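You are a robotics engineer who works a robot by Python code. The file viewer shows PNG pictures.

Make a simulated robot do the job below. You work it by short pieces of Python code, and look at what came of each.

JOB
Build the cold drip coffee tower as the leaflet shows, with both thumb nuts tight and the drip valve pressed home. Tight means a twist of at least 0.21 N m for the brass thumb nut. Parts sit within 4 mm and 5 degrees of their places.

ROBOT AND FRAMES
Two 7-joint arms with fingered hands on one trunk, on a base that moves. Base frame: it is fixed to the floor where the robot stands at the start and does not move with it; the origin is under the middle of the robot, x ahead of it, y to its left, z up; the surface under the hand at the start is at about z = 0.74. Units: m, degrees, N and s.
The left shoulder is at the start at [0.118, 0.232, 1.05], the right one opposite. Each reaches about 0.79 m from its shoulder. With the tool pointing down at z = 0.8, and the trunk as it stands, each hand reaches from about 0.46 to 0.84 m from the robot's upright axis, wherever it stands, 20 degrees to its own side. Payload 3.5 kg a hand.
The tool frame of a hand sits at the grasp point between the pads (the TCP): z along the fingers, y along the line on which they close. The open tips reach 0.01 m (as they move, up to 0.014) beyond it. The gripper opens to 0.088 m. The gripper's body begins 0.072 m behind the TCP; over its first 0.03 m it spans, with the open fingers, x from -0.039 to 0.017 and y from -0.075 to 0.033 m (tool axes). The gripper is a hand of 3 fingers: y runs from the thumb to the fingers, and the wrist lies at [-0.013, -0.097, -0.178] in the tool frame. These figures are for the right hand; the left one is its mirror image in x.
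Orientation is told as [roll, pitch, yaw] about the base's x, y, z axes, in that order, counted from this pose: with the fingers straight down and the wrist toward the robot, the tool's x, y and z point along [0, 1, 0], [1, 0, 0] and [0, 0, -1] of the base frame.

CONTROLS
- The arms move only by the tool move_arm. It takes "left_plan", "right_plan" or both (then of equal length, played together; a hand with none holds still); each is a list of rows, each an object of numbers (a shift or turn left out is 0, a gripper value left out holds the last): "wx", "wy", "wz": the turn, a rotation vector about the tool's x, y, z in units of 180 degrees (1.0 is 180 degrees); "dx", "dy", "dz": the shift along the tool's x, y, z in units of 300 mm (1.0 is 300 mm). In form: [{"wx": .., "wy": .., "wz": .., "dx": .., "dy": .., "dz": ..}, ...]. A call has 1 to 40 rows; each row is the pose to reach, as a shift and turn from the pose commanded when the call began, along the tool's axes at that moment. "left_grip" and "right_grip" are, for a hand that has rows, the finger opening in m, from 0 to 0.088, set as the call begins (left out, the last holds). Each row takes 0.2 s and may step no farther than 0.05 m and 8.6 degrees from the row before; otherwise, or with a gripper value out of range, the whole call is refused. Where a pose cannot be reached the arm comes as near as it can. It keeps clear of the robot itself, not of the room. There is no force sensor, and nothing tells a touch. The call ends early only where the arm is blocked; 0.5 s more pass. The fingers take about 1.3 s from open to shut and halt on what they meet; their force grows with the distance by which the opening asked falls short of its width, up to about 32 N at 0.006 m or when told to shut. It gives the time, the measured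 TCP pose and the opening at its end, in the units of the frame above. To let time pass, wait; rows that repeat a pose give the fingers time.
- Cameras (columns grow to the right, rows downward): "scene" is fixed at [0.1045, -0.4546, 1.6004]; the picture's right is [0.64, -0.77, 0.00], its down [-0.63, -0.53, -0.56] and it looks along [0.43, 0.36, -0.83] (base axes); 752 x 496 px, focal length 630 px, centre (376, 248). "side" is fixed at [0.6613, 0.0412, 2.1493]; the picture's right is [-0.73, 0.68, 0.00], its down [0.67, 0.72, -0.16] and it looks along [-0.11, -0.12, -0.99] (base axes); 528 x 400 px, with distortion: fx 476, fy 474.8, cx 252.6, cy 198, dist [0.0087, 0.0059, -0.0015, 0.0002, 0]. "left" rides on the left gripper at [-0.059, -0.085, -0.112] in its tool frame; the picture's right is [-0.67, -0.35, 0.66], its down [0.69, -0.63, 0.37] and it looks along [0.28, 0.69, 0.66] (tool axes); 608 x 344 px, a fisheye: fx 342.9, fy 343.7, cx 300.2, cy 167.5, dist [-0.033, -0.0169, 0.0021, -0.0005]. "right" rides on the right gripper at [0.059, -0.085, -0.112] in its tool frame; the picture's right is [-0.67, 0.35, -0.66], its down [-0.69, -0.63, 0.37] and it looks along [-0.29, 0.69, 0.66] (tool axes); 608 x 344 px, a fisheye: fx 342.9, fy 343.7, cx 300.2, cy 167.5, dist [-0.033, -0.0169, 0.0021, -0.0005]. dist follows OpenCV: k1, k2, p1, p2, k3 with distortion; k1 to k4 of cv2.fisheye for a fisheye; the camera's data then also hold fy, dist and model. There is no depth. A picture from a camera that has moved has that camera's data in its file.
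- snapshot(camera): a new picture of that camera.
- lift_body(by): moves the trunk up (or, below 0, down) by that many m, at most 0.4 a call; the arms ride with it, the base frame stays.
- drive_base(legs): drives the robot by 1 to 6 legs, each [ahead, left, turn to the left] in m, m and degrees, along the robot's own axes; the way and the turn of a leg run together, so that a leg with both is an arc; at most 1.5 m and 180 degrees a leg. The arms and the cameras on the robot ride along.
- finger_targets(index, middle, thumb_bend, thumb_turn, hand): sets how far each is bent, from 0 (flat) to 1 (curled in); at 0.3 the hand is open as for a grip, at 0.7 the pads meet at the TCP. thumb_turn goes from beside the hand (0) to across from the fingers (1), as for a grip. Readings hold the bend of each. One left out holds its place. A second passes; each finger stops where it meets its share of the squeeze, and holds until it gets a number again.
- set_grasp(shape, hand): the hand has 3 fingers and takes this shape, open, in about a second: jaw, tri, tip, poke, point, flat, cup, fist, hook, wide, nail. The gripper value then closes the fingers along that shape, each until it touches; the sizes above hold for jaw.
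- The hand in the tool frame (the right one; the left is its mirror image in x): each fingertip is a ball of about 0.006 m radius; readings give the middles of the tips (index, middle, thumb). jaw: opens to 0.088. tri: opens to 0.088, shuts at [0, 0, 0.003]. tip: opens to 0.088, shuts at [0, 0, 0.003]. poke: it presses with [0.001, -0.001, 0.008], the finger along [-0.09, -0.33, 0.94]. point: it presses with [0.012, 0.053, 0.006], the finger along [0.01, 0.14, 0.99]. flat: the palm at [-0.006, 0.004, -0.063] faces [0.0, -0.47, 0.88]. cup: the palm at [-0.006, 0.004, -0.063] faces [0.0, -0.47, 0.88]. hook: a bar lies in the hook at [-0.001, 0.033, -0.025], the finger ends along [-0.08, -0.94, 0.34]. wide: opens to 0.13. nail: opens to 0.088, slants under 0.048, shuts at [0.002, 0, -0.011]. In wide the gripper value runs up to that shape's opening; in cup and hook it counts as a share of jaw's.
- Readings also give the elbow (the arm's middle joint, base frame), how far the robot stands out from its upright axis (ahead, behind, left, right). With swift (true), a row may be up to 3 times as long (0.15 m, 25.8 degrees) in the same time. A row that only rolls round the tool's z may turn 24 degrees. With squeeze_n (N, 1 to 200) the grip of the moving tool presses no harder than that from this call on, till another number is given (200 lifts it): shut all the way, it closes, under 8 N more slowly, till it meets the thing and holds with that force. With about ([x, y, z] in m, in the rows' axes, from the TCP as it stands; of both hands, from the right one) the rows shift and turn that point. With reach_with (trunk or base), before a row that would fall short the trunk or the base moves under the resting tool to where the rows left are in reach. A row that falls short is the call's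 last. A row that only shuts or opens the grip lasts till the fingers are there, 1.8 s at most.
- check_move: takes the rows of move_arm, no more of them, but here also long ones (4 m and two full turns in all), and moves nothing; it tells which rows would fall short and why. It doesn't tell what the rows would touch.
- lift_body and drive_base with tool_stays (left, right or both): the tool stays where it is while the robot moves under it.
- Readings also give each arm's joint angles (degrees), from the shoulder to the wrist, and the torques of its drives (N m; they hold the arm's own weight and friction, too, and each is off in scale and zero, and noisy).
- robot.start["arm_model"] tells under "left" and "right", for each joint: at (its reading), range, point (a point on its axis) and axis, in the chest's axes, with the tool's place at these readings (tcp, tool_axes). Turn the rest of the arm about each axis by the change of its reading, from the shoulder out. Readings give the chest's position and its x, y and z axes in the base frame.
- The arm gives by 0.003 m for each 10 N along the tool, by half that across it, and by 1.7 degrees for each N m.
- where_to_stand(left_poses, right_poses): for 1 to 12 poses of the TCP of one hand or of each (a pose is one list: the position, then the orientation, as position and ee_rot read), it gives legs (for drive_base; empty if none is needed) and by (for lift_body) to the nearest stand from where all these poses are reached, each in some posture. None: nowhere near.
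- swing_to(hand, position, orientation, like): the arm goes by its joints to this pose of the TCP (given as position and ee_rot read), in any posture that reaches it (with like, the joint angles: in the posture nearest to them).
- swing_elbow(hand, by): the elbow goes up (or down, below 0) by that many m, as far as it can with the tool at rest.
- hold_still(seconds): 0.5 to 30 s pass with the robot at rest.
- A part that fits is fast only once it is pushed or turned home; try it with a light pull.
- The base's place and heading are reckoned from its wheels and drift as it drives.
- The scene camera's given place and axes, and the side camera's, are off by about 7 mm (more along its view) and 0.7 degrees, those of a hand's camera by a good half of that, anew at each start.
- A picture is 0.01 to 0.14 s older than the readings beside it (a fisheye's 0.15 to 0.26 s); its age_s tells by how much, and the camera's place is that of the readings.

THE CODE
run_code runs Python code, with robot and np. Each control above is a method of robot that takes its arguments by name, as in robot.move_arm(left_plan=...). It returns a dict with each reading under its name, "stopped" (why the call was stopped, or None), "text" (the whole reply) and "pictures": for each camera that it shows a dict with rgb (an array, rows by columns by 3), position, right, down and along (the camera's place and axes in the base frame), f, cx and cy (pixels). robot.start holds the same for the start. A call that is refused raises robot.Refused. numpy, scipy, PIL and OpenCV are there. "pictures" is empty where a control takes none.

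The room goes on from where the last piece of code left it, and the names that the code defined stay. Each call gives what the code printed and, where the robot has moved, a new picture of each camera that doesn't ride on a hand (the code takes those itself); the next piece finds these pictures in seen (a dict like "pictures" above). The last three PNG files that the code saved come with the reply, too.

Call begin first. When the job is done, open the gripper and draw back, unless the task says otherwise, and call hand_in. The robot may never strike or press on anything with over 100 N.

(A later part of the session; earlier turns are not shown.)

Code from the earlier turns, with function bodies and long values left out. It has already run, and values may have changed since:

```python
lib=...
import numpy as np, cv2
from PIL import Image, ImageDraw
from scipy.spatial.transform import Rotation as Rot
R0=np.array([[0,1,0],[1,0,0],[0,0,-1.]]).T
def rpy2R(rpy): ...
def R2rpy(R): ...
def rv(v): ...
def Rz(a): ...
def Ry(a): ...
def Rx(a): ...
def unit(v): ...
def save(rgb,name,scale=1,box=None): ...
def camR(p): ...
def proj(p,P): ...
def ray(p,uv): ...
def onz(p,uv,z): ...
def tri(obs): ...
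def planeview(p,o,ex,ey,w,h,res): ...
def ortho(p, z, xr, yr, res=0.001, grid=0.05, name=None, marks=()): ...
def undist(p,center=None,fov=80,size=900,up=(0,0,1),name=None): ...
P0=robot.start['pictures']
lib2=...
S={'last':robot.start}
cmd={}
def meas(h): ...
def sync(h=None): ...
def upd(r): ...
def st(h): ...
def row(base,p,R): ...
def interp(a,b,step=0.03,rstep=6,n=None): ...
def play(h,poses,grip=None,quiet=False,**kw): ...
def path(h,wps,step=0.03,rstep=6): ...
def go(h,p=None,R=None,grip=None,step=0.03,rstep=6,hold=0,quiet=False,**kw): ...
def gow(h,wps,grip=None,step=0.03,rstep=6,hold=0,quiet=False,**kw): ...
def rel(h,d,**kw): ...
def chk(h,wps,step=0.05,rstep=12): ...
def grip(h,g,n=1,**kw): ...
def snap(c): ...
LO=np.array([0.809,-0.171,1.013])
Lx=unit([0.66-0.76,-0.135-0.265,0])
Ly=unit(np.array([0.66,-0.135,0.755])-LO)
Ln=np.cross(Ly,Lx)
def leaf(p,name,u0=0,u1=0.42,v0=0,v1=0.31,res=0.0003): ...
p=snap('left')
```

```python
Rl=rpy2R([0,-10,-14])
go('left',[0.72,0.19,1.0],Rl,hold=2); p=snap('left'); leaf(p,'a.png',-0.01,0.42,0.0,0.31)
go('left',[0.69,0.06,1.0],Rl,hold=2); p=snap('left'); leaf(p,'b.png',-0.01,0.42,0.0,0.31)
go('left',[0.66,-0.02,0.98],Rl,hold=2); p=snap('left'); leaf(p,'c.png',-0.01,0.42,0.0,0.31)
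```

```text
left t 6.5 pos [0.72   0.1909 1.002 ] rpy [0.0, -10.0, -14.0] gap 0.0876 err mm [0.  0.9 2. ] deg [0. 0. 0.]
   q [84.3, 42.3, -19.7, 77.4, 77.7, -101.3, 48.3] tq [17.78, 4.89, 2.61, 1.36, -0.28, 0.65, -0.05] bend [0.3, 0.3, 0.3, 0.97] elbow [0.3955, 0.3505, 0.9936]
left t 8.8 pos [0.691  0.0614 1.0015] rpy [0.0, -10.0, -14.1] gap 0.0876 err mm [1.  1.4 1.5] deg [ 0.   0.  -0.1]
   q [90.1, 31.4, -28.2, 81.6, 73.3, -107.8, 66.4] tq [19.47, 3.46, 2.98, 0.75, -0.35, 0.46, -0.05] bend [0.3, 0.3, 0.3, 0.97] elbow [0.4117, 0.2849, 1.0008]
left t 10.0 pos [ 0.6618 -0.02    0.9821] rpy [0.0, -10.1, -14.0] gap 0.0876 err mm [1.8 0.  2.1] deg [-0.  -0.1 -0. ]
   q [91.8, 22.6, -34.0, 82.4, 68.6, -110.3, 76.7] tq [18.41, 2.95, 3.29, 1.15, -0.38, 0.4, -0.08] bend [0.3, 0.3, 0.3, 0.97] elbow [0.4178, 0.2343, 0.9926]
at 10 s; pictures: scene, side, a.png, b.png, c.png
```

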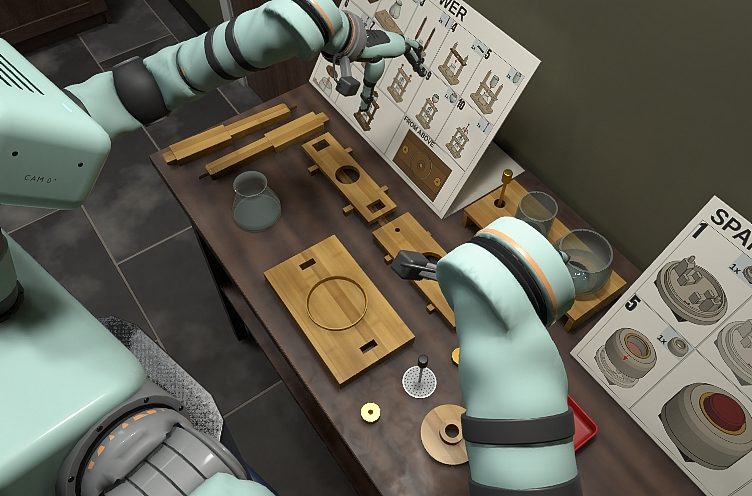

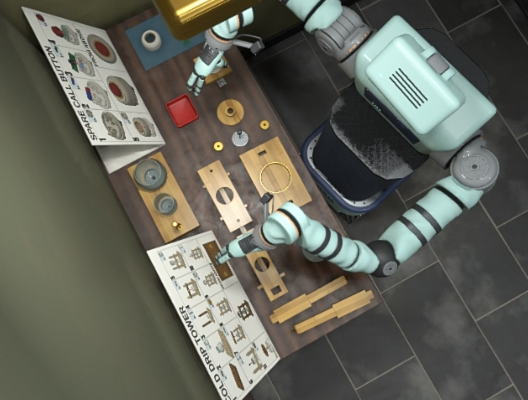

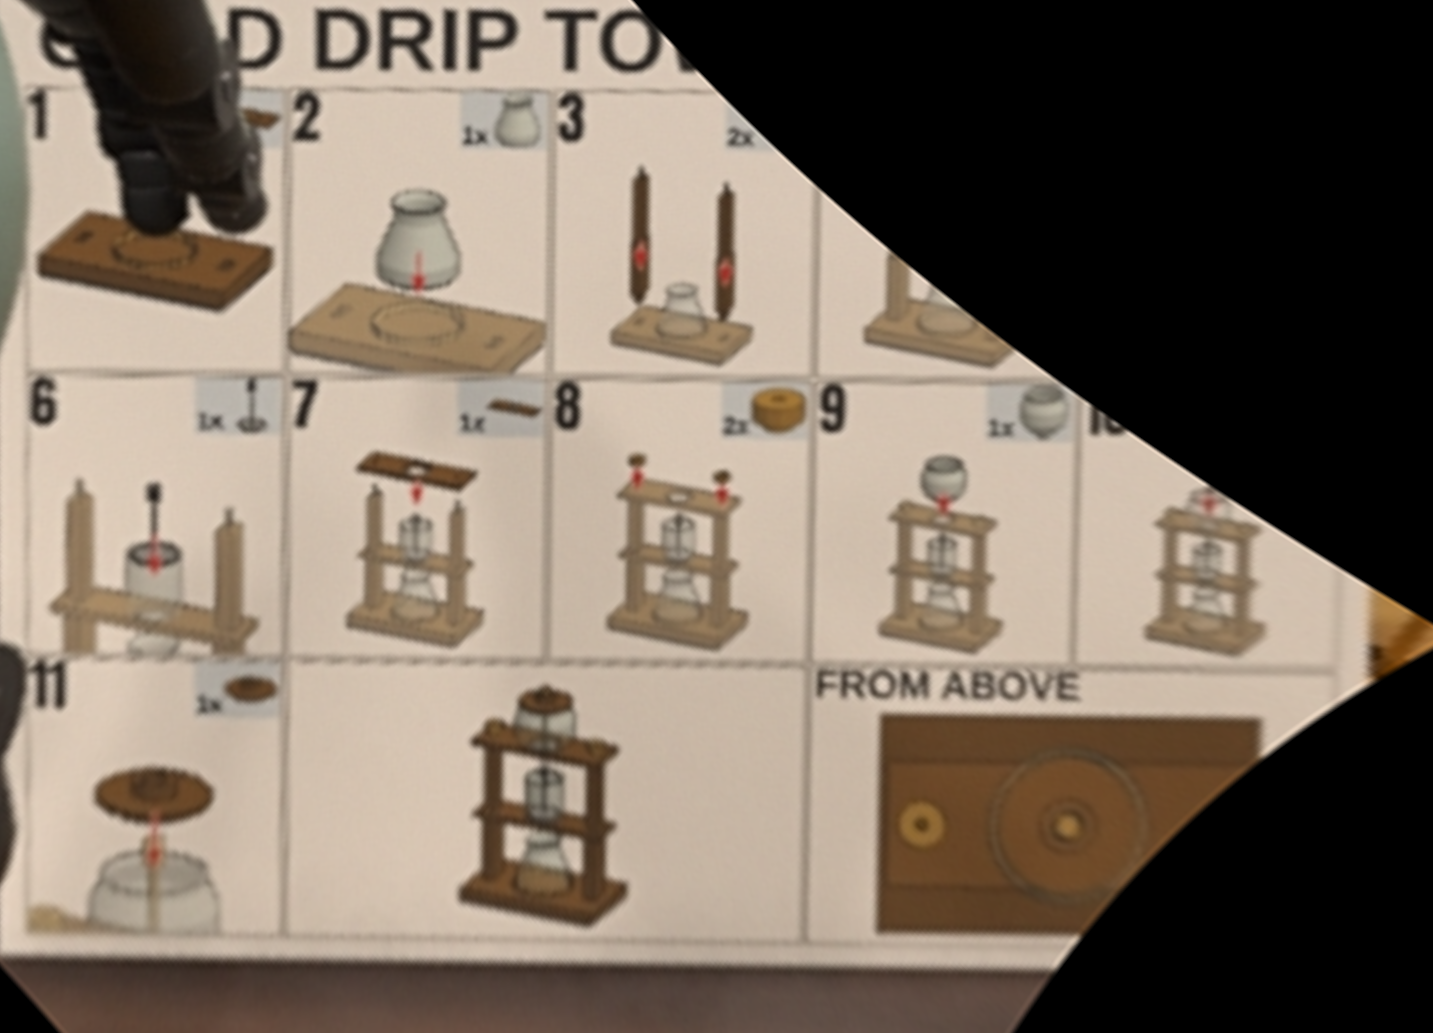

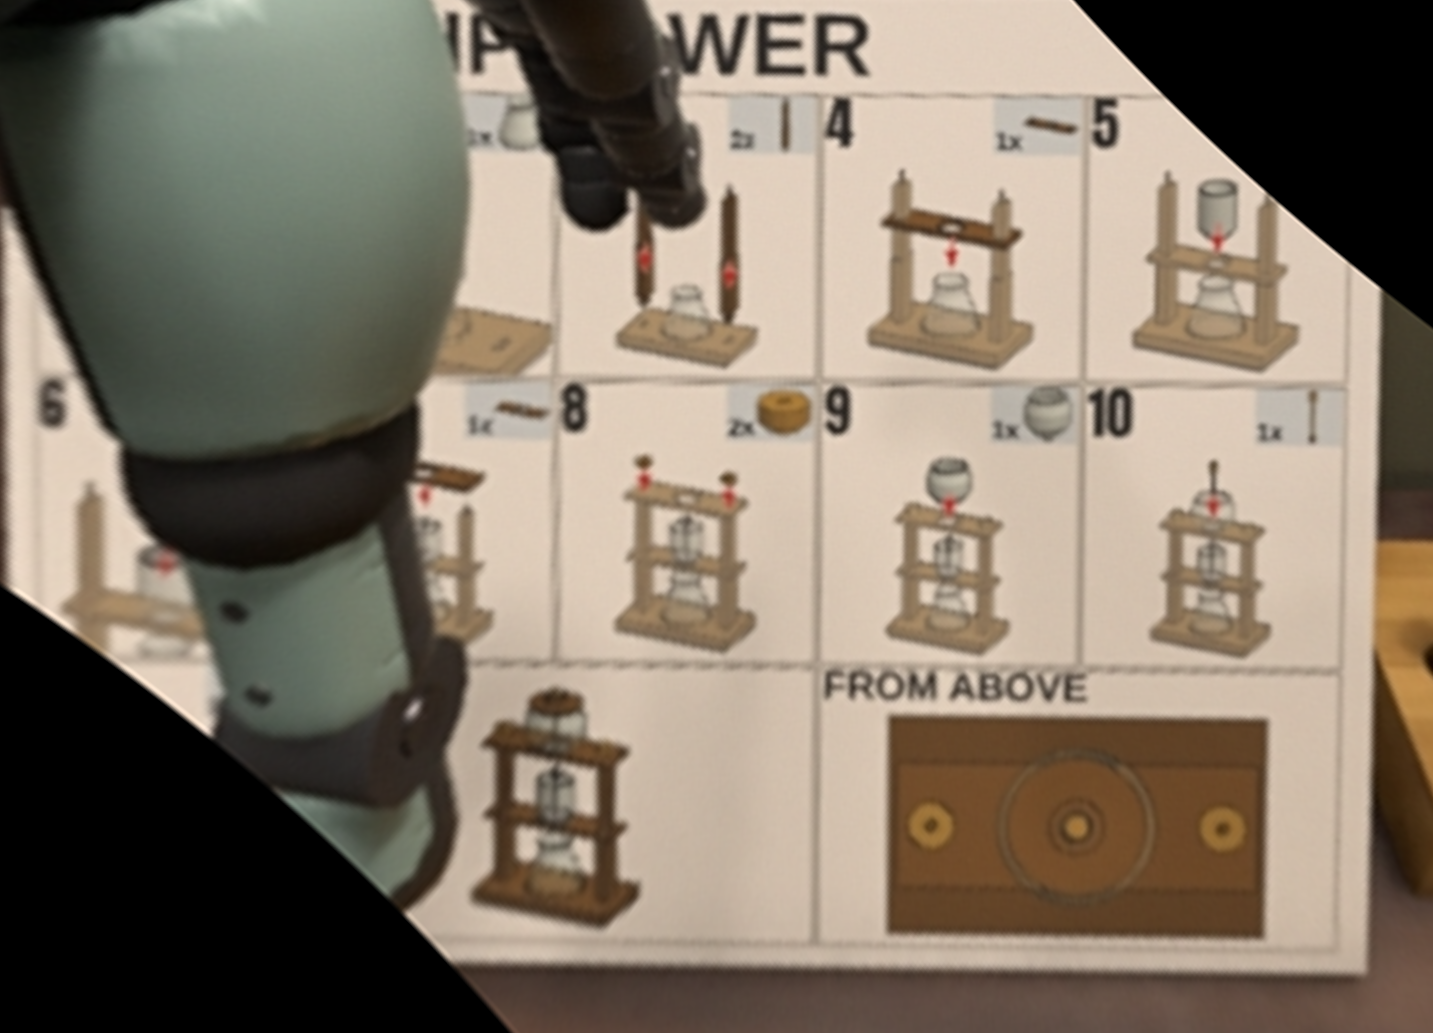

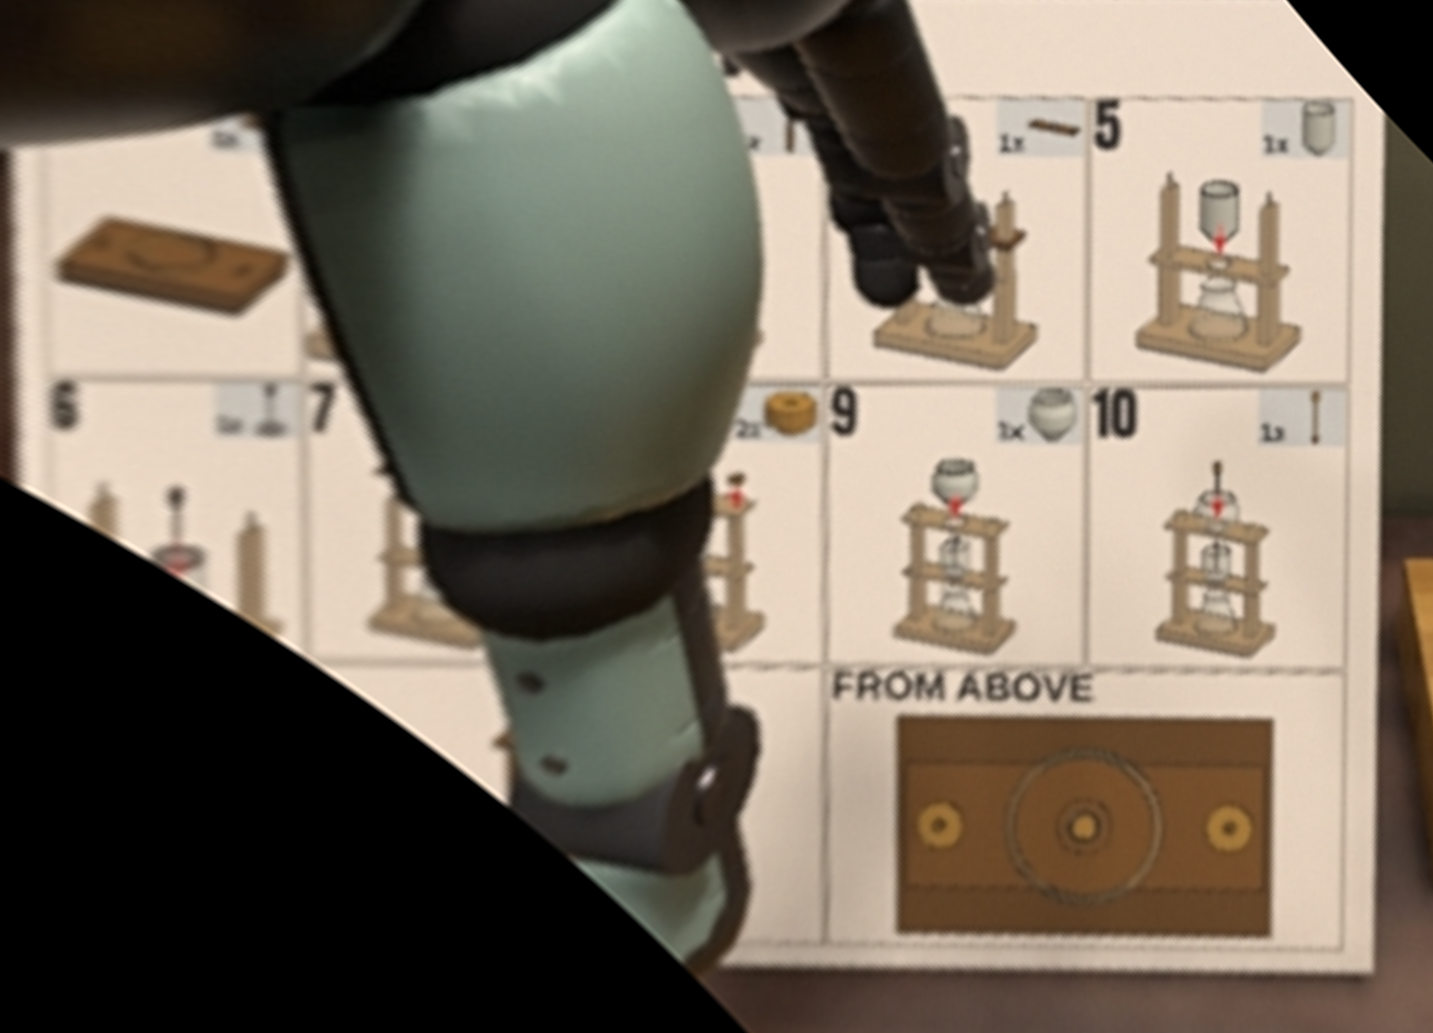

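```python
DATA=[]
def shot(h,tag=''):
    r=upd(robot.hold_still(seconds=0.5))
    p=snap(h); p['hand']=h; p['tp'],p['tR']=meas(h); p['cp'],p['cR']=cmd[h]; p['tag']=tag; p['tips']=np.array(r[h+'_fingertips']); p['q']=r[h+'_joint angles']
    DATA.append(p); return p
def sheet(ims,name,cols=2,scale=1):
    ims=[cv2.resize(i,None,fx=scale,fy=scale,interpolation=cv2.INTER_CUBIC) if scale!=1 else i for i in ims]
    H=max(i.shape[0] for i in ims); W=max(i.shape[1] for i in ims); rows=(len(ims)+cols-1)//cols
    o=np.zeros((H*rows,W*cols,3),np.uint8)
    for k,i in enumerate(ims): o[(k//cols)*H:(k//cols)*H+i.shape[0],(k%cols)*W:(k%cols)*W+i.shape[1]]=i
    Image.fromarray(o).save(name)
poses=[([0.56,0.12,0.98],[0,10,-14]),([0.55,0.25,0.96],[0,20,-14]),([0.52,0.33,0.93],[0,20,-30]),([0.55,0.30,0.93],[-10,10,-75]),([0.55,0.20,0.95],[-15,5,-90]),([0.48,0.05,0.95],[-10,10,-75]),([0.46,-0.02,0.93],[0,15,-45])]
chk('left',[(a,rpy2R(b)) for a,b in poses],rstep=15)
```

```text
every row is in reach
left fingertips at the last pose, as now bent (base frame): [[0.49, -0.055, 0.917], [0.5, -0.046, 0.916], [0.426, 0.016, 0.943]]
at 10 s; pictures: scene, side
```

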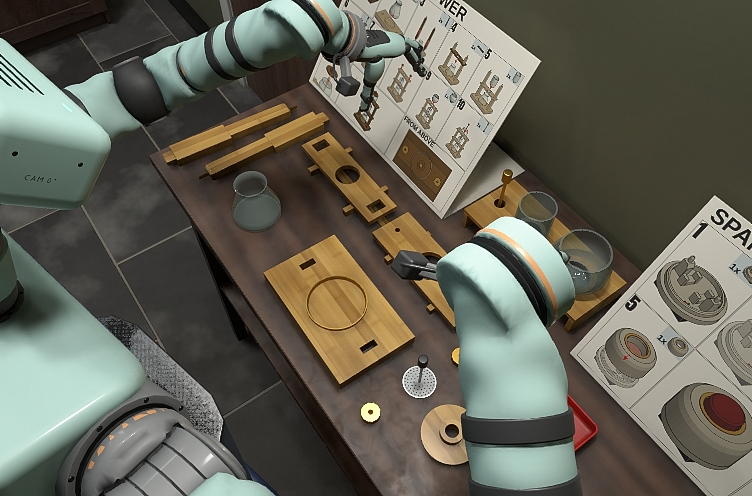

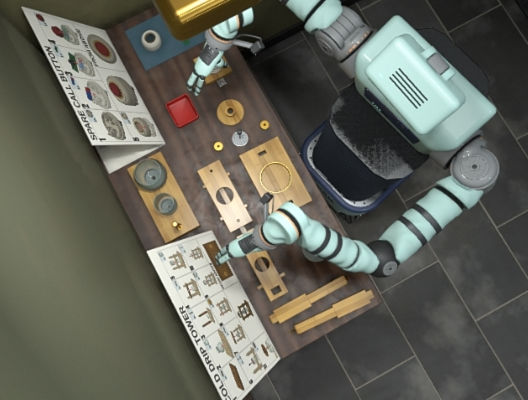

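```python
for a,b in poses:
    r=go('left',a,rpy2R(b),hold=1)
    if r['stopped']: break
    shot('left')
sheet([d['rgb'] for d in DATA],'a.png',2,1.2)
```

```text
left t 11.9 pos [0.5583 0.1195 0.9806] rpy [-0.1, 10.2, -14.0] gap 0.0876 err mm [-1.7 -0.5  0.6] deg [-0.   0.2  0. ]
   q [87.2, 47.2, -32.2, 103.2, 117.3, -136.6, 98.0] tq [16.79, 3.6, 3.27, -0.08, -0.4, 0.11, 0.0] bend [0.3, 0.3, 0.3, 0.97] elbow [0.3901, 0.3624, 1.0172]
left t 14.6 pos [0.5504 0.2505 0.9612] rpy [0.0, 19.8, -14.2] gap 0.0876 err mm [0.4 0.5 1.2] deg [-0.  -0.2 -0.2]
   q [76.7, 61.0, -23.8, 99.6, 129.4, -140.5, 85.1] tq [15.07, 4.45, 3.46, -0.28, -0.24, 0.2, 0.04] bend [0.3, 0.3, 0.3, 0.97] elbow [0.3402, 0.4343, 1.0092]
left t 16.5 pos [0.5175 0.3321 0.9318] rpy [0.0, 19.8, -30.1] gap 0.0876 err mm [-2.5  2.1  1.8] deg [-0.1 -0.2 -0.1]
   q [58.6, 66.7, -7.7, 102.4, 131.2, -137.9, 58.0] tq [11.96, 6.88, 3.25, 0.13, -0.2, 0.37, 0.04] bend [0.3, 0.3, 0.3, 0.97] elbow [0.2867, 0.4802, 0.9753]
left t 19.1 pos [0.549  0.3021 0.9303] rpy [-9.7, 9.8, -75.1] gap 0.0876 err mm [-1.   2.1  0.3] deg [-0.1 -0.3 -0.2]
   q [68.9, 60.2, -15.1, 81.3, 149.4, -139.4, 16.4] tq [14.6, 6.38, 2.93, 0.74, 0.12, 0.58, 0.02] bend [0.3, 0.3, 0.3, 0.97] elbow [0.3278, 0.4469, 0.9799]
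left t 21.0 pos [0.5524 0.2015 0.9525] rpy [-14.9, 4.8, -89.9] gap 0.0876 err mm [2.4 1.5 2.5] deg [-0.2 -0.1  0.1]
   q [82.0, 52.0, -28.1, 75.2, 158.6, -138.4, 14.2] tq [16.9, 4.13, 3.7, -0.03, 0.21, 0.65, -0.07] bend [0.3, 0.3, 0.3, 0.97] elbow [0.374, 0.3915, 1.0042]
left t 23.6 pos [0.4825 0.0498 0.9519] rpy [-10.0, 9.9, -74.9] gap 0.0876 err mm [ 2.5 -0.2  1.9] deg [-0.1 -0.   0.1]
   q [84.1, 42.0, -32.9, 102.6, 132.8, -118.6, 43.4] tq [15.84, 3.21, 3.83, -0.63, 0.1, 0.49, -0.01] bend [0.3, 0.3, 0.3, 0.97] elbow [0.396, 0.3407, 0.9864]
left t 25.6 pos [ 0.4613 -0.0194  0.9308] rpy [0.0, 14.7, -44.9] gap 0.0876 err mm [1.3 0.6 0.8] deg [-0.2 -0.2  0.1]
   q [96.3, 36.5, -50.7, 109.4, 114.9, -116.3, 82.5] tq [15.37, 2.09, 4.66, -0.72, -0.32, 0.35, -0.05] bend [0.3, 0.3, 0.3, 0.97] elbow [0.4155, 0.2933, 1.0293]
at 26 s; pictures: scene, side, a.png
```

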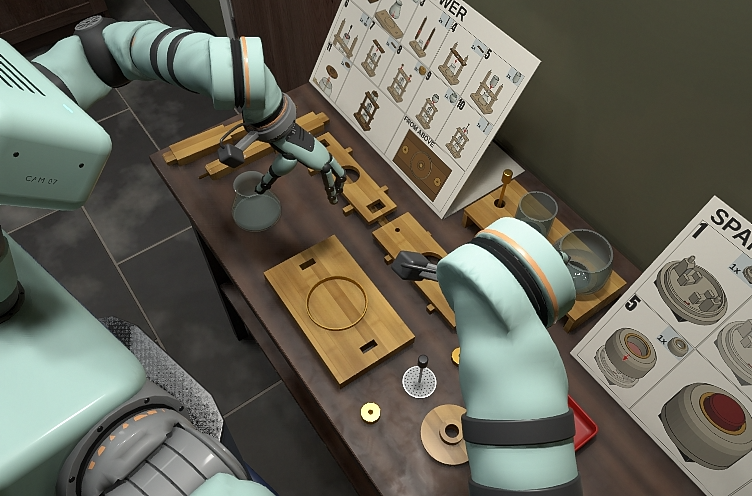

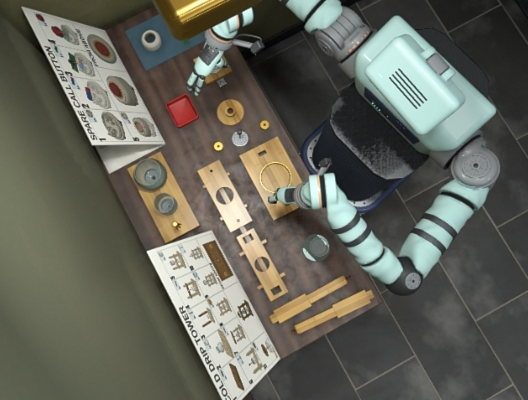

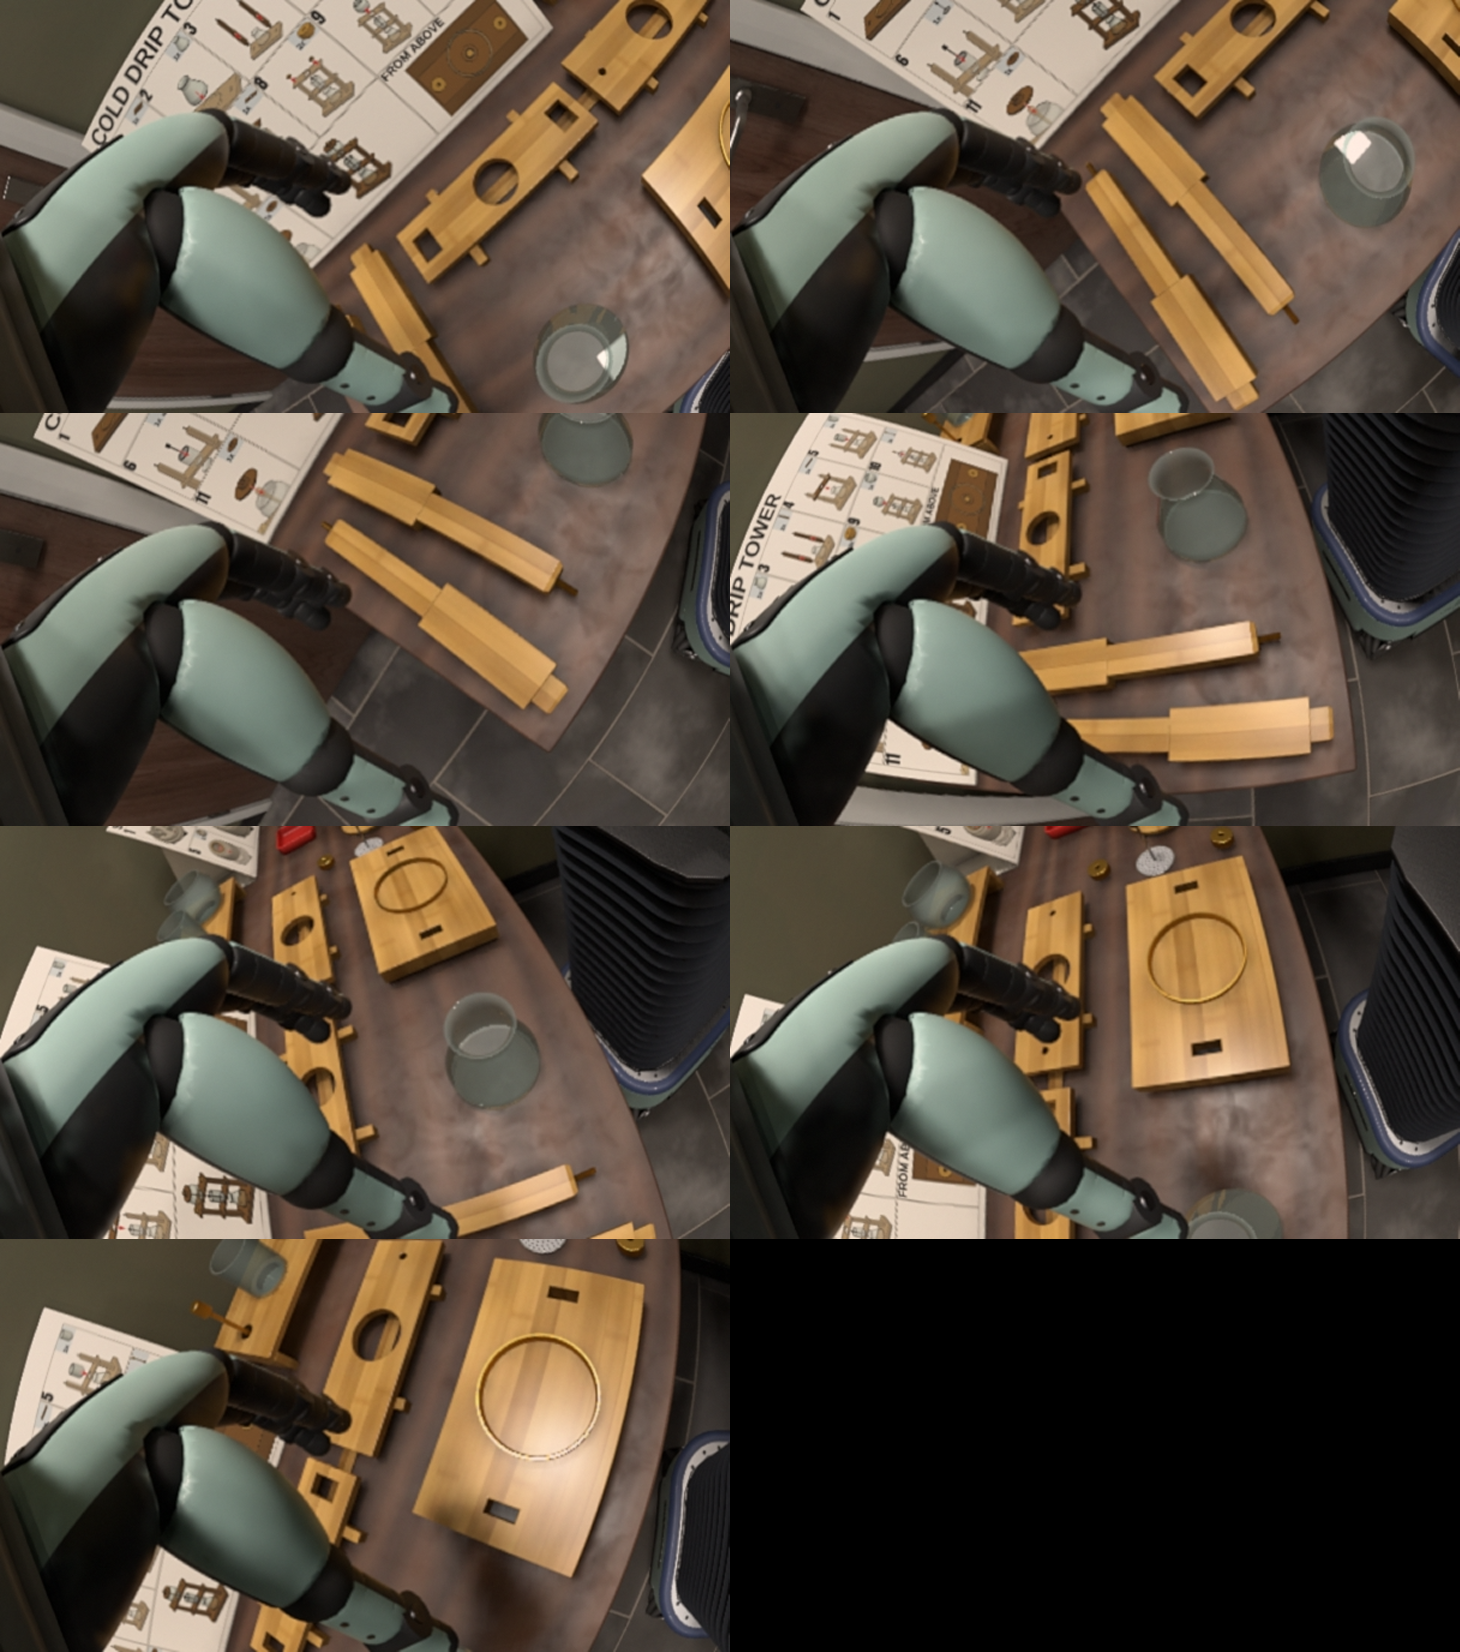

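```python
for d in DATA:
    print(np.round((d['tp']-d['cp'])*1000,1), np.round(np.degrees(Rot.from_matrix(d['tR']@d['cR'].T).as_rotvec()),2), np.round(d['tR'].T@(d['position']-d['tp'])*1000,1), d['age_s'])
go('left',[0.50,0.20,1.02],rpy2R([0,5,-40]),hold=1)
poses=[([0.48,-0.33,0.98],[0,10,0]),([0.55,-0.33,0.98],[0,10,-14]),([0.46,-0.36,0.92],[0,20,0]),([0.44,-0.30,0.92],[0,15,30]),([0.46,-0.26,0.93],[10,10,60]),([0.47,-0.12,0.95],[10,10,60]),([0.50,-0.15,0.96],[0,20,10]),([0.60,-0.2,0.98],[0,5,-30])]
chk('right',[(a,rpy2R(b)) for a,b in poses],rstep=15)
```

```text
[-1.7  0.4  0.6] [-0.05  0.22 -0.08] [ -59.8  -85.9 -112.4] 0.224
[0.4 0.5 1.3] [-0.05 -0.19 -0.2 ] [ -57.4  -85.3 -109.8] 0.229
[-2.7  2.3  1.7] [-0.1  -0.17  0.1 ] [ -57.8  -83.2 -112.3] 0.22
[-1.1  2.1  0.1] [-0.12 -0.34 -0.05] [ -59.8  -84.1 -112.7] 0.242
[2.6 1.4 2.4] [-0.1  -0.1   0.19] [ -58.2  -86.5 -112.1] 0.234
[ 2.6 -0.1  1.8] [-0.1  -0.03  0.1 ] [ -59.8  -86.3 -111.1] 0.239
[1.2 0.2 0.8] [-0.21 -0.21 -0.2 ] [ -56.8  -84.  -111.5] 0.213
left t 28.5 pos [0.4998 0.203  1.0182] rpy [-0.1, 5.0, -39.9] gap 0.0876 err mm [-0.2  3.  -1.8] deg [-0.1  0.1  0.1]
   q [79.1, 70.7, -21.7, 114.0, 129.7, -115.2, 58.3] tq [12.58, 4.52, 3.59, -1.66, -0.04, 0.51, 0.0] bend [0.3, 0.3, 0.3, 0.97] elbow [0.3151, 0.4617, 1.0407]
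every row is in reach
right fingertips at the last pose, as now bent (base frame): [[0.643, -0.218, 0.975], [0.636, -0.231, 0.974], [0.555, -0.173, 0.985]]
at 29 s; pictures: scene, side
```

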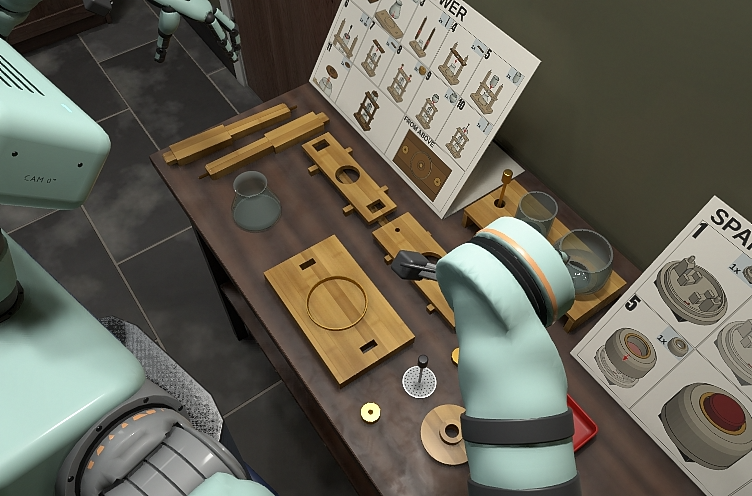

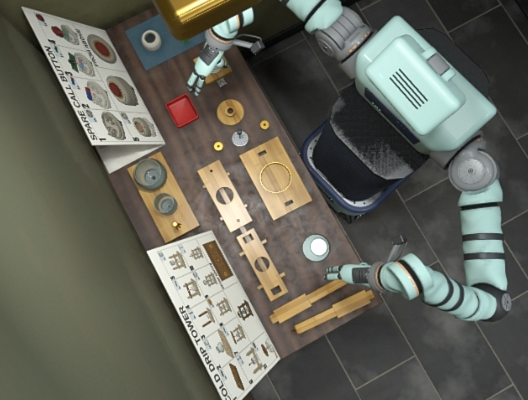

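```python
for d in DATA:
    print(np.round(d['cR'].T@(d['position']-d['cp'])*1000,1), np.round(camR(d)@d['cR'],3).ravel())
n0=len(DATA)
for a,b in poses:
    r=go('right',a,rpy2R(b),hold=1,quiet=True)
    if r['stopped']: break
    d=shot('right')
    print(np.round((d['tp']-d['cp'])*1000,1),np.round(d['cR'].T@(d['position']-d['cp'])*1000,1), np.round(camR(d)@d['cR'],3).ravel())
sheet([d['rgb'] for d in DATA[n0:]],'a.png',2,1.2)
```

```text
[ -59.5  -87.4 -113. ] [-0.67  -0.351  0.654  0.686 -0.629  0.365  0.283  0.693  0.662]
[ -56.7  -86.  -110.8] [-0.669 -0.348  0.657  0.687 -0.626  0.368  0.283  0.698  0.658]
[ -57.3  -87.3 -112.4] [-0.671 -0.345  0.656  0.684 -0.629  0.369  0.285  0.697  0.658]
[ -60.8  -86.8 -111.7] [-0.668 -0.348  0.658  0.687 -0.629  0.365  0.286  0.696  0.659]
[ -56.7  -88.3 -114.6] [-0.669 -0.344  0.658  0.684 -0.63   0.367  0.289  0.696  0.657]
[ -57.7  -86.  -113.2] [-0.67  -0.347  0.656  0.685 -0.629  0.368  0.284  0.696  0.66 ]
[ -55.6  -84.3 -112. ] [-0.67  -0.347  0.656  0.686 -0.626  0.37   0.282  0.698  0.658]
[-1.5  0.9  3.7] [  60.3  -88.6 -114.5] [-0.671  0.346 -0.655 -0.685 -0.628  0.369 -0.284  0.697  0.659]
[-2.1  2.1  2.2] [  61.2  -88.2 -111.8] [-0.667  0.349 -0.658 -0.687 -0.629  0.363 -0.287  0.695  0.659]
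[ 0.6 -0.8  3.5] [  57.9  -84.7 -115.1] [-0.67   0.349 -0.655 -0.684 -0.631  0.365 -0.286  0.693  0.662]
[-1.1  2.8  2.1] [  62.8  -86.3 -115.3] [-0.672  0.347 -0.655 -0.682 -0.634  0.365 -0.288  0.692  0.662]
[-2.4  1.2  1.4] [  62.6  -85.3 -112.4] [-0.67   0.346 -0.657 -0.685 -0.63   0.366 -0.287  0.695  0.659]
[-0.4  1.9  1.7] [  62.5  -85.7 -112. ] [-0.669  0.347 -0.658 -0.686 -0.629  0.366 -0.287  0.696  0.658]
[-5.6  2.6 -0.5] [  55.4  -96.7 -108. ] [-0.633  0.397 -0.665 -0.739 -0.564  0.368 -0.229  0.724  0.65 ]
[-85.4  41.9 -14.6] [  10.2 -179.2 -101.9] [-0.225  0.774 -0.592 -0.972 -0.137  0.19   0.066  0.618  0.783]
at 45 s; pictures: scene, side, a.png
```

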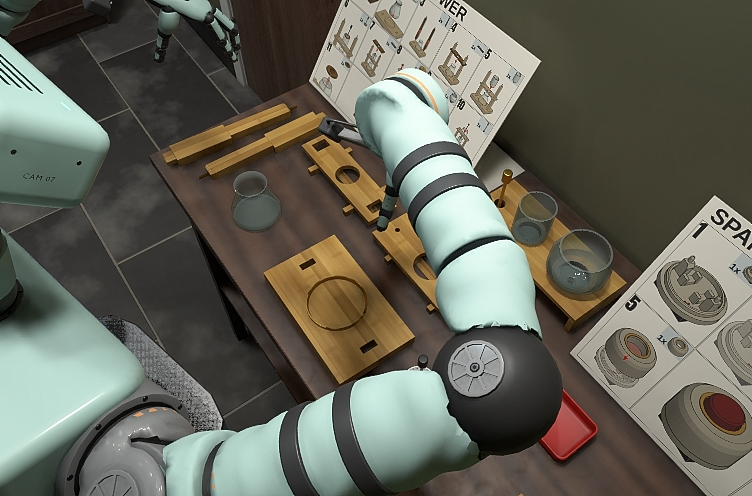

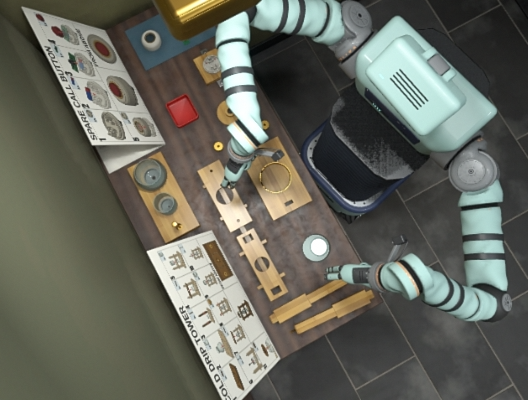

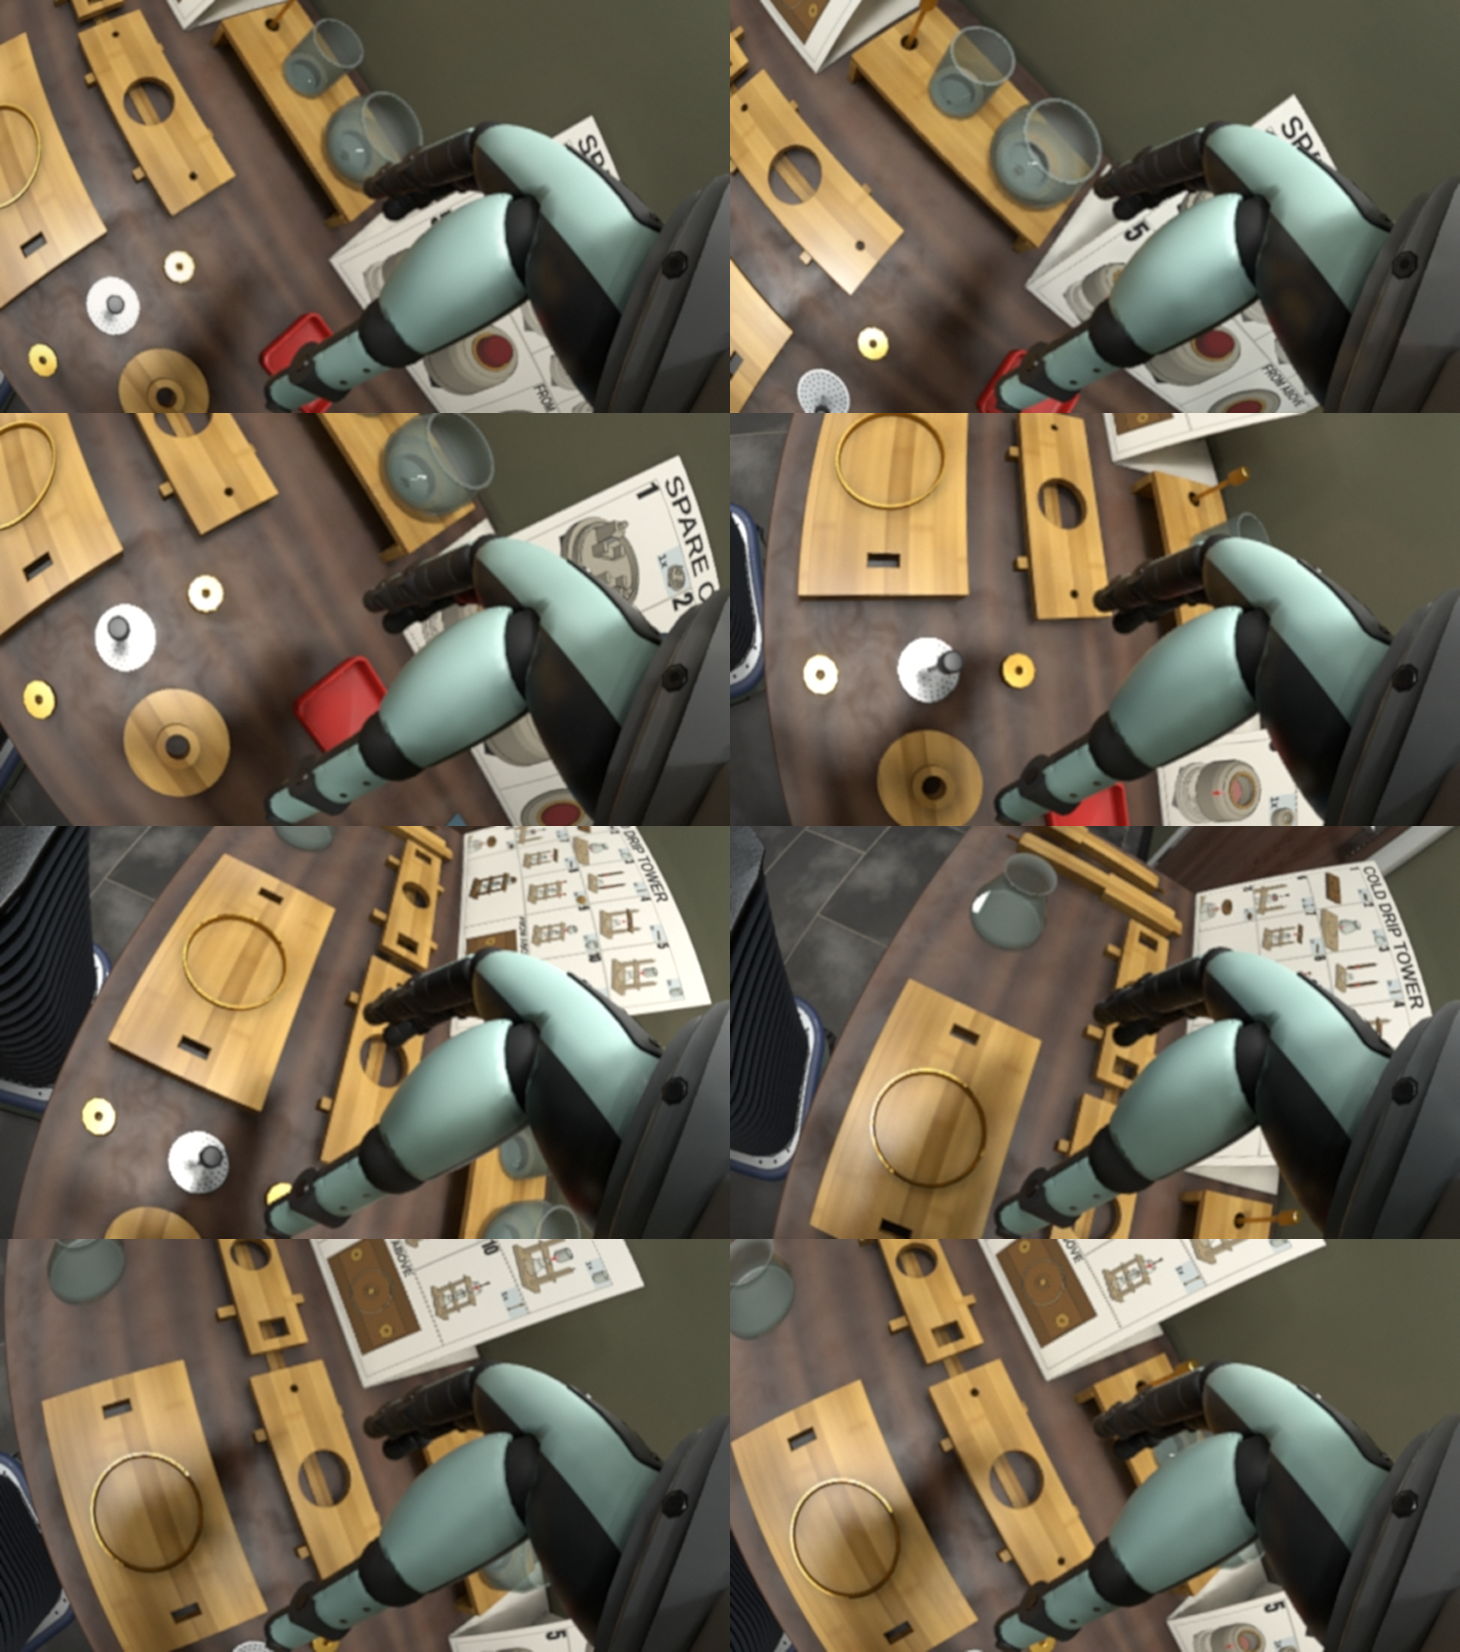

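```python
print(r['text']); print([k for k in r.keys()])
```

```text
t: 44.9
left_position: [0.5, 0.2026, 1.0194]
left_ee_rot: [-0.1, 5.2, -40.0]
left_finger_gap: 0.0876
left_shape: jaw
left_bend: [0.3, 0.3, 0.3, 0.97]
left_fingertips: [[-0.0048, 0.0492, 0.0017], [0.009, 0.0503, 0.0028], [-0.0001, -0.0501, 0.0003]]
left_joint angles: [79.1, 70.6, -21.7, 114.1, 129.6, -115.1, 58.3]
left_joint torques: [13.29, 4.82, 3.71, -1.31, -0.1, 0.42, 0.01]
left_elbow: [0.3168, 0.4633, 1.0433]
right_position: [0.5149, -0.158, 0.9653]
right_ee_rot: [0.7, 16.6, 7.2]
right_finger_gap: 0.0874
right_shape: jaw
right_bend: [0.3, 0.3, 0.3, 0.97]
right_fingertips: [[0.0049, 0.0497, 0.0023], [-0.0088, 0.0499, 0.003], [0.0007, -0.0497, 0.0009]]
right_joint angles: [-50.3, 146.4, 84.3, 102.2, 125.4, -85.7, 78.5]
right_joint torques: [11.11, -1.1, 5.06, -0.61, -0.29, -0.01, -0.02]
right_elbow: [0.2913, -0.4038, 1.1767]
right hand out of reach, approached as far as the arm can: row 2 (row 2: joint 2 at its end (1 is at the shoulder); short by 0.005 m and 2.0 degrees)
right joints allow a turn about the tool's z of: [0.0, -60.0]
trunk travel left (down, up): [-0.125, 0.33]
robot x, y, heading: [0.0005, -0.0039, 0.1]
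stands out: [0.587, 0.237, 0.54, 0.477]
chest position: [0.0597, 0.0004, 1.0372]
chest axes: [[0.9582, -0.0001, -0.2861], [0.0, 1.0, -0.0003], [0.2861, 0.0003, 0.9582]]
['stopped', 'text', 't', 'left_position', 'left_ee_rot', 'left_finger_gap', 'left_shape', 'left_bend', 'left_fingertips', 'left_joint angles', 'left_joint torques', 'left_elbow', 'right_position', 'right_ee_rot', 'right_finger_gap', 'right_shape', 'right_bend', 'right_fingertips', 'right_joint angles', 'right_joint torques', 'right_elbow', 'right hand out of reach, approached as far as the arm can', "right joints allow a turn about the tool's z of", 'trunk travel left (down, up)', 'robot x, y, heading', 'stands out', 'chest position', 'chest axes', 'pictures']
at 45 s; pictures: none, as the robot has not moved
```

```python
lib3=r'''
def short(r): return [k+': '+str(r[k]) for k in r if 'out of reach' in k]
def play(h,poses,grip=None,quiet=False,**kw):
    r=None
    for i in range(0,len(poses),40):
        ch=poses[i:i+40]; a={h+'_plan':[row(cmd[h],*q) for q in ch]}
        if grip is not None and i==0: a[h+'_grip']=float(grip)
        r=upd(robot.move_arm(**a,**kw))
        cmd[h]=ch[-1]
        known=set(robot.start.keys())
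        extra={k:r[k] for k in r if k not in known and 'joints allow' not in k}
        if extra: print('EXTRA',extra)
        if r.get('stopped') or short(r):
            r['bad']=True; sync(h); break
    if not quiet: st(h)
    return r
AM=robot.start['arm_model']
def fk(h,q,full=False):
    m=AM[h]; T=np.eye(4); pts=[]; axs=[]
    for a0,a,pt,ax in zip(m['at'],q,m['point'],m['axis']):
        pt=np.array(pt); ax=unit(ax)
        pts.append(T[:3,:3]@pt+T[:3,3]); axs.append(T[:3,:3]@ax)
        Rj=rv(ax*(a-a0)); J=np.eye(4); J[:3,:3]=Rj; J[:3,3]=pt-Rj@pt; T=T@J
    p=T[:3,:3]@np.array(m['tcp'])+T[:3,3]; R=T[:3,:3]@np.array(m['tool_axes']).T
    C=np.array(S['last']['chest axes']).T; c=np.array(S['last']['chest position'])
    if full: return C@p+c, C@R, np.array(pts)@C.T+c, np.array(axs)@C.T
    return C@p+c, C@R
def ik(h,p,R,q0,iters=60,dz=0,wmid=0.0):
    lo,hi=np.array(AM[h]['range']).T; q=np.array(q0,float); p=np.array(p,float)-[0,0,dz]
    for i in range(iters):
        pp,RR,pts,axs=fk(h,q,True)
        e=np.r_[p-pp,0.25*Rot.from_matrix(R@RR.T).as_rotvec()]
        if np.linalg.norm(e)<2e-4: break
        J=np.vstack([np.cross(axs,pp-pts).T,0.25*axs.T])
        dq=J.T@np.linalg.solve(J@J.T+1e-4*np.eye(6),e)
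        dq=np.degrees(dq); m=np.abs(dq).max()
        if m>20: dq*=20/m
        q=np.clip(q+dq,lo,hi)
    return q,np.linalg.norm(e)
def margin(h,q):
    lo,hi=np.array(AM[h]['range']).T; return np.minimum(q-lo,hi-q)
def iks(h,p,R,n=40,dz=0,seed=0):
    rng=np.random.default_rng(seed); lo,hi=np.array(AM[h]['range']).T; out=[]
    for i in range(n):
        q,e=ik(h,p,R,lo+(hi-lo)*rng.uniform(0.1,0.9,7),dz=dz)
        if e<1e-3: out.append((margin(h,q).min(),q,fk(h,q,True)[2][3]+[0,0,dz]))
    out.sort(key=lambda x:-x[0]); return out
'''
open('lib3.py','w').write(lib3); exec(lib3)
for h in ['left','right']:
    print(fk(h,S['last'][h+'_joint angles'])[0],meas(h)[0],R2rpy(fk(h,S['last'][h+'_joint angles'])[1]))
r=upd(robot.swing_elbow(hand='right',by=-0.15)); sync('right'); st('right'); print(r['text'][-600:])
go('right',[0.50,-0.36,1.0],rpy2R([0,5,10]))
```

```text
[0.4965 0.2042 1.0205] [0.4997 0.2026 1.0196] [ -0.0168   4.7913 -40.0135]
[ 0.5104 -0.1558  0.968 ] [ 0.5146 -0.1581  0.9654] [ 0.5456 16.3502  7.2184]
right t 46.3 pos [ 0.5139 -0.1568  0.9646] rpy [0.7, 16.5, 7.1] gap 0.0874 err mm [0. 0. 0.] deg [0. 0. 0.]
   q [-61.6, 146.6, 97.1, 102.3, 122.1, -92.9, 82.2] tq [11.3, -1.49, 5.2, -0.54, -0.13, -0.04, -0.06] bend [0.3, 0.3, 0.3, 0.97] elbow [0.3024, -0.4104, 1.1521]
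0.97]
right_fingertips: [[0.0049, 0.0497, 0.0023], [-0.0088, 0.0499, 0.003], [0.0007, -0.0497, 0.0009]]
right_joint angles: [-61.6, 146.6, 97.1, 102.3, 122.1, -92.9, 82.2]
right_joint torques: [11.3, -1.49, 5.2, -0.54, -0.13, -0.04, -0.06]
right_elbow: [0.3024, -0.4104, 1.1521]
right hand out of reach, approached as far as the arm can: row 1
trunk travel left (down, up): [-0.125, 0.33]
robot x, y, heading: [0.0005, -0.0039, 0.1]
stands out: [0.586, 0.237, 0.54, 0.48]
chest position: [0.0575, 0.0006, 1.0427]
chest axes: [[0.9601, -0.0001, -0.2798], [0.0, 1.0, -0.0003], [0.2798, 0.0003, 0.9601]]
right t 48.7 pos [ 0.5012 -0.358   0.9998] rpy [0.0, 5.0, 10.0] gap 0.0874 err mm [ 1.2  2.  -0.2] deg [0. 0. 0.]
   q [-44.7, 113.7, 77.3, 106.5, 122.8, -78.9, 45.4] tq [6.31, 2.98, 5.3, -0.85, -0.09, 0.11, -0.03] bend [0.3, 0.3, 0.3, 0.97] elbow [0.1655, -0.5088, 1.1445]
at 49 s; pictures: scene, side
```

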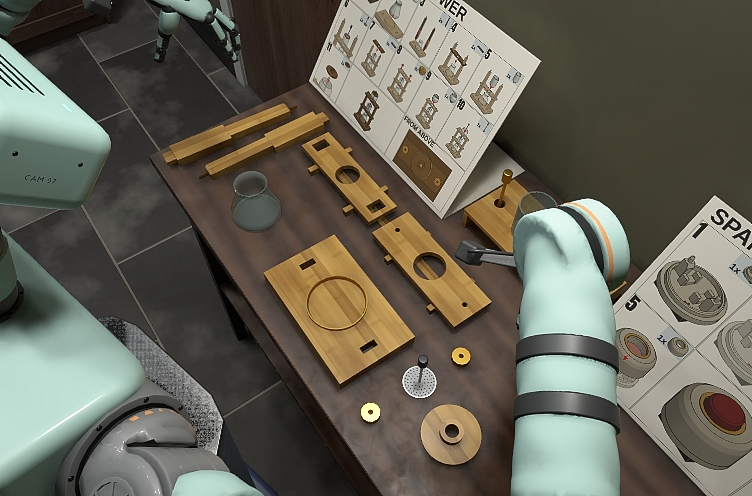

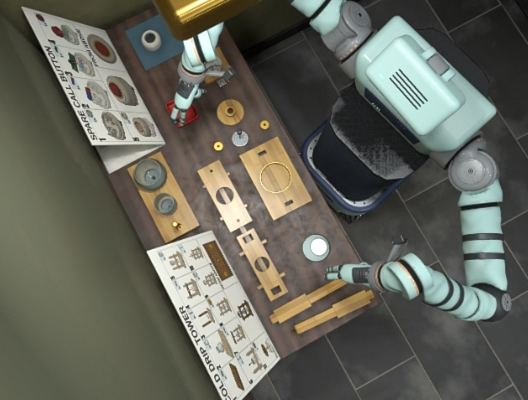

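```python
for m,q,e in iks('right',*cmd['right'],n=30)[:12]: print(round(m),np.round(q),e)
SC0=seen['scene']; SD0=seen['side']
ims=[ortho(DATA[i],0.77,(0.31,0.53),(-0.26,0.03),0.0004,grid=0.02) for i in (5,6,11,13)]
sheet(ims,'a.png',2)
```

```text
33 [  50.   94.   -5.  111.  122. -101.   57.] [ 0.1986 -0.5239  1.069 ]
33 [ 51.  96.  -8. 111. 122. -97.  55.] [ 0.1928 -0.5238  1.0808]
32 [-34. 114.  65. 106. 124. -77.  44.] [ 0.1643 -0.507   1.1474]
30 [ 134.  108. -102.  114.  121.  -78.   46.] [ 0.1675 -0.5132  1.1461]
27 [  52.   71.   10.  111.  127. -137.   75.] [ 0.2564 -0.4971  0.9788]
18 [ 118.   -2.   86.  114.  -11. -146.  -29.] [ 0.397  -0.119   1.0838]
17 [ 118.   -2.   85.  114.  -10. -147.  -29.] [ 0.3974 -0.1196  1.0822]
13 [157.  10. 127. 113. -73. -81. -70.] [ 0.3118 -0.1338  1.2661]
13 [ 17. 134.  -1. 109. 139. -53.  25.] [ 0.1475 -0.4551  1.2331]
12 [  51.   73.    9.  111. -152.  133.  154.] [ 0.2504 -0.5017  0.9862]
9 [114.  -2.  82. 114.  46. 155.  27.] [ 0.4011 -0.1255  1.0673]
3 [  53.   69.   11.  111. -161.  141.  147.] [ 0.2623 -0.4922  0.9716]
at 49 s; pictures: a.png
```

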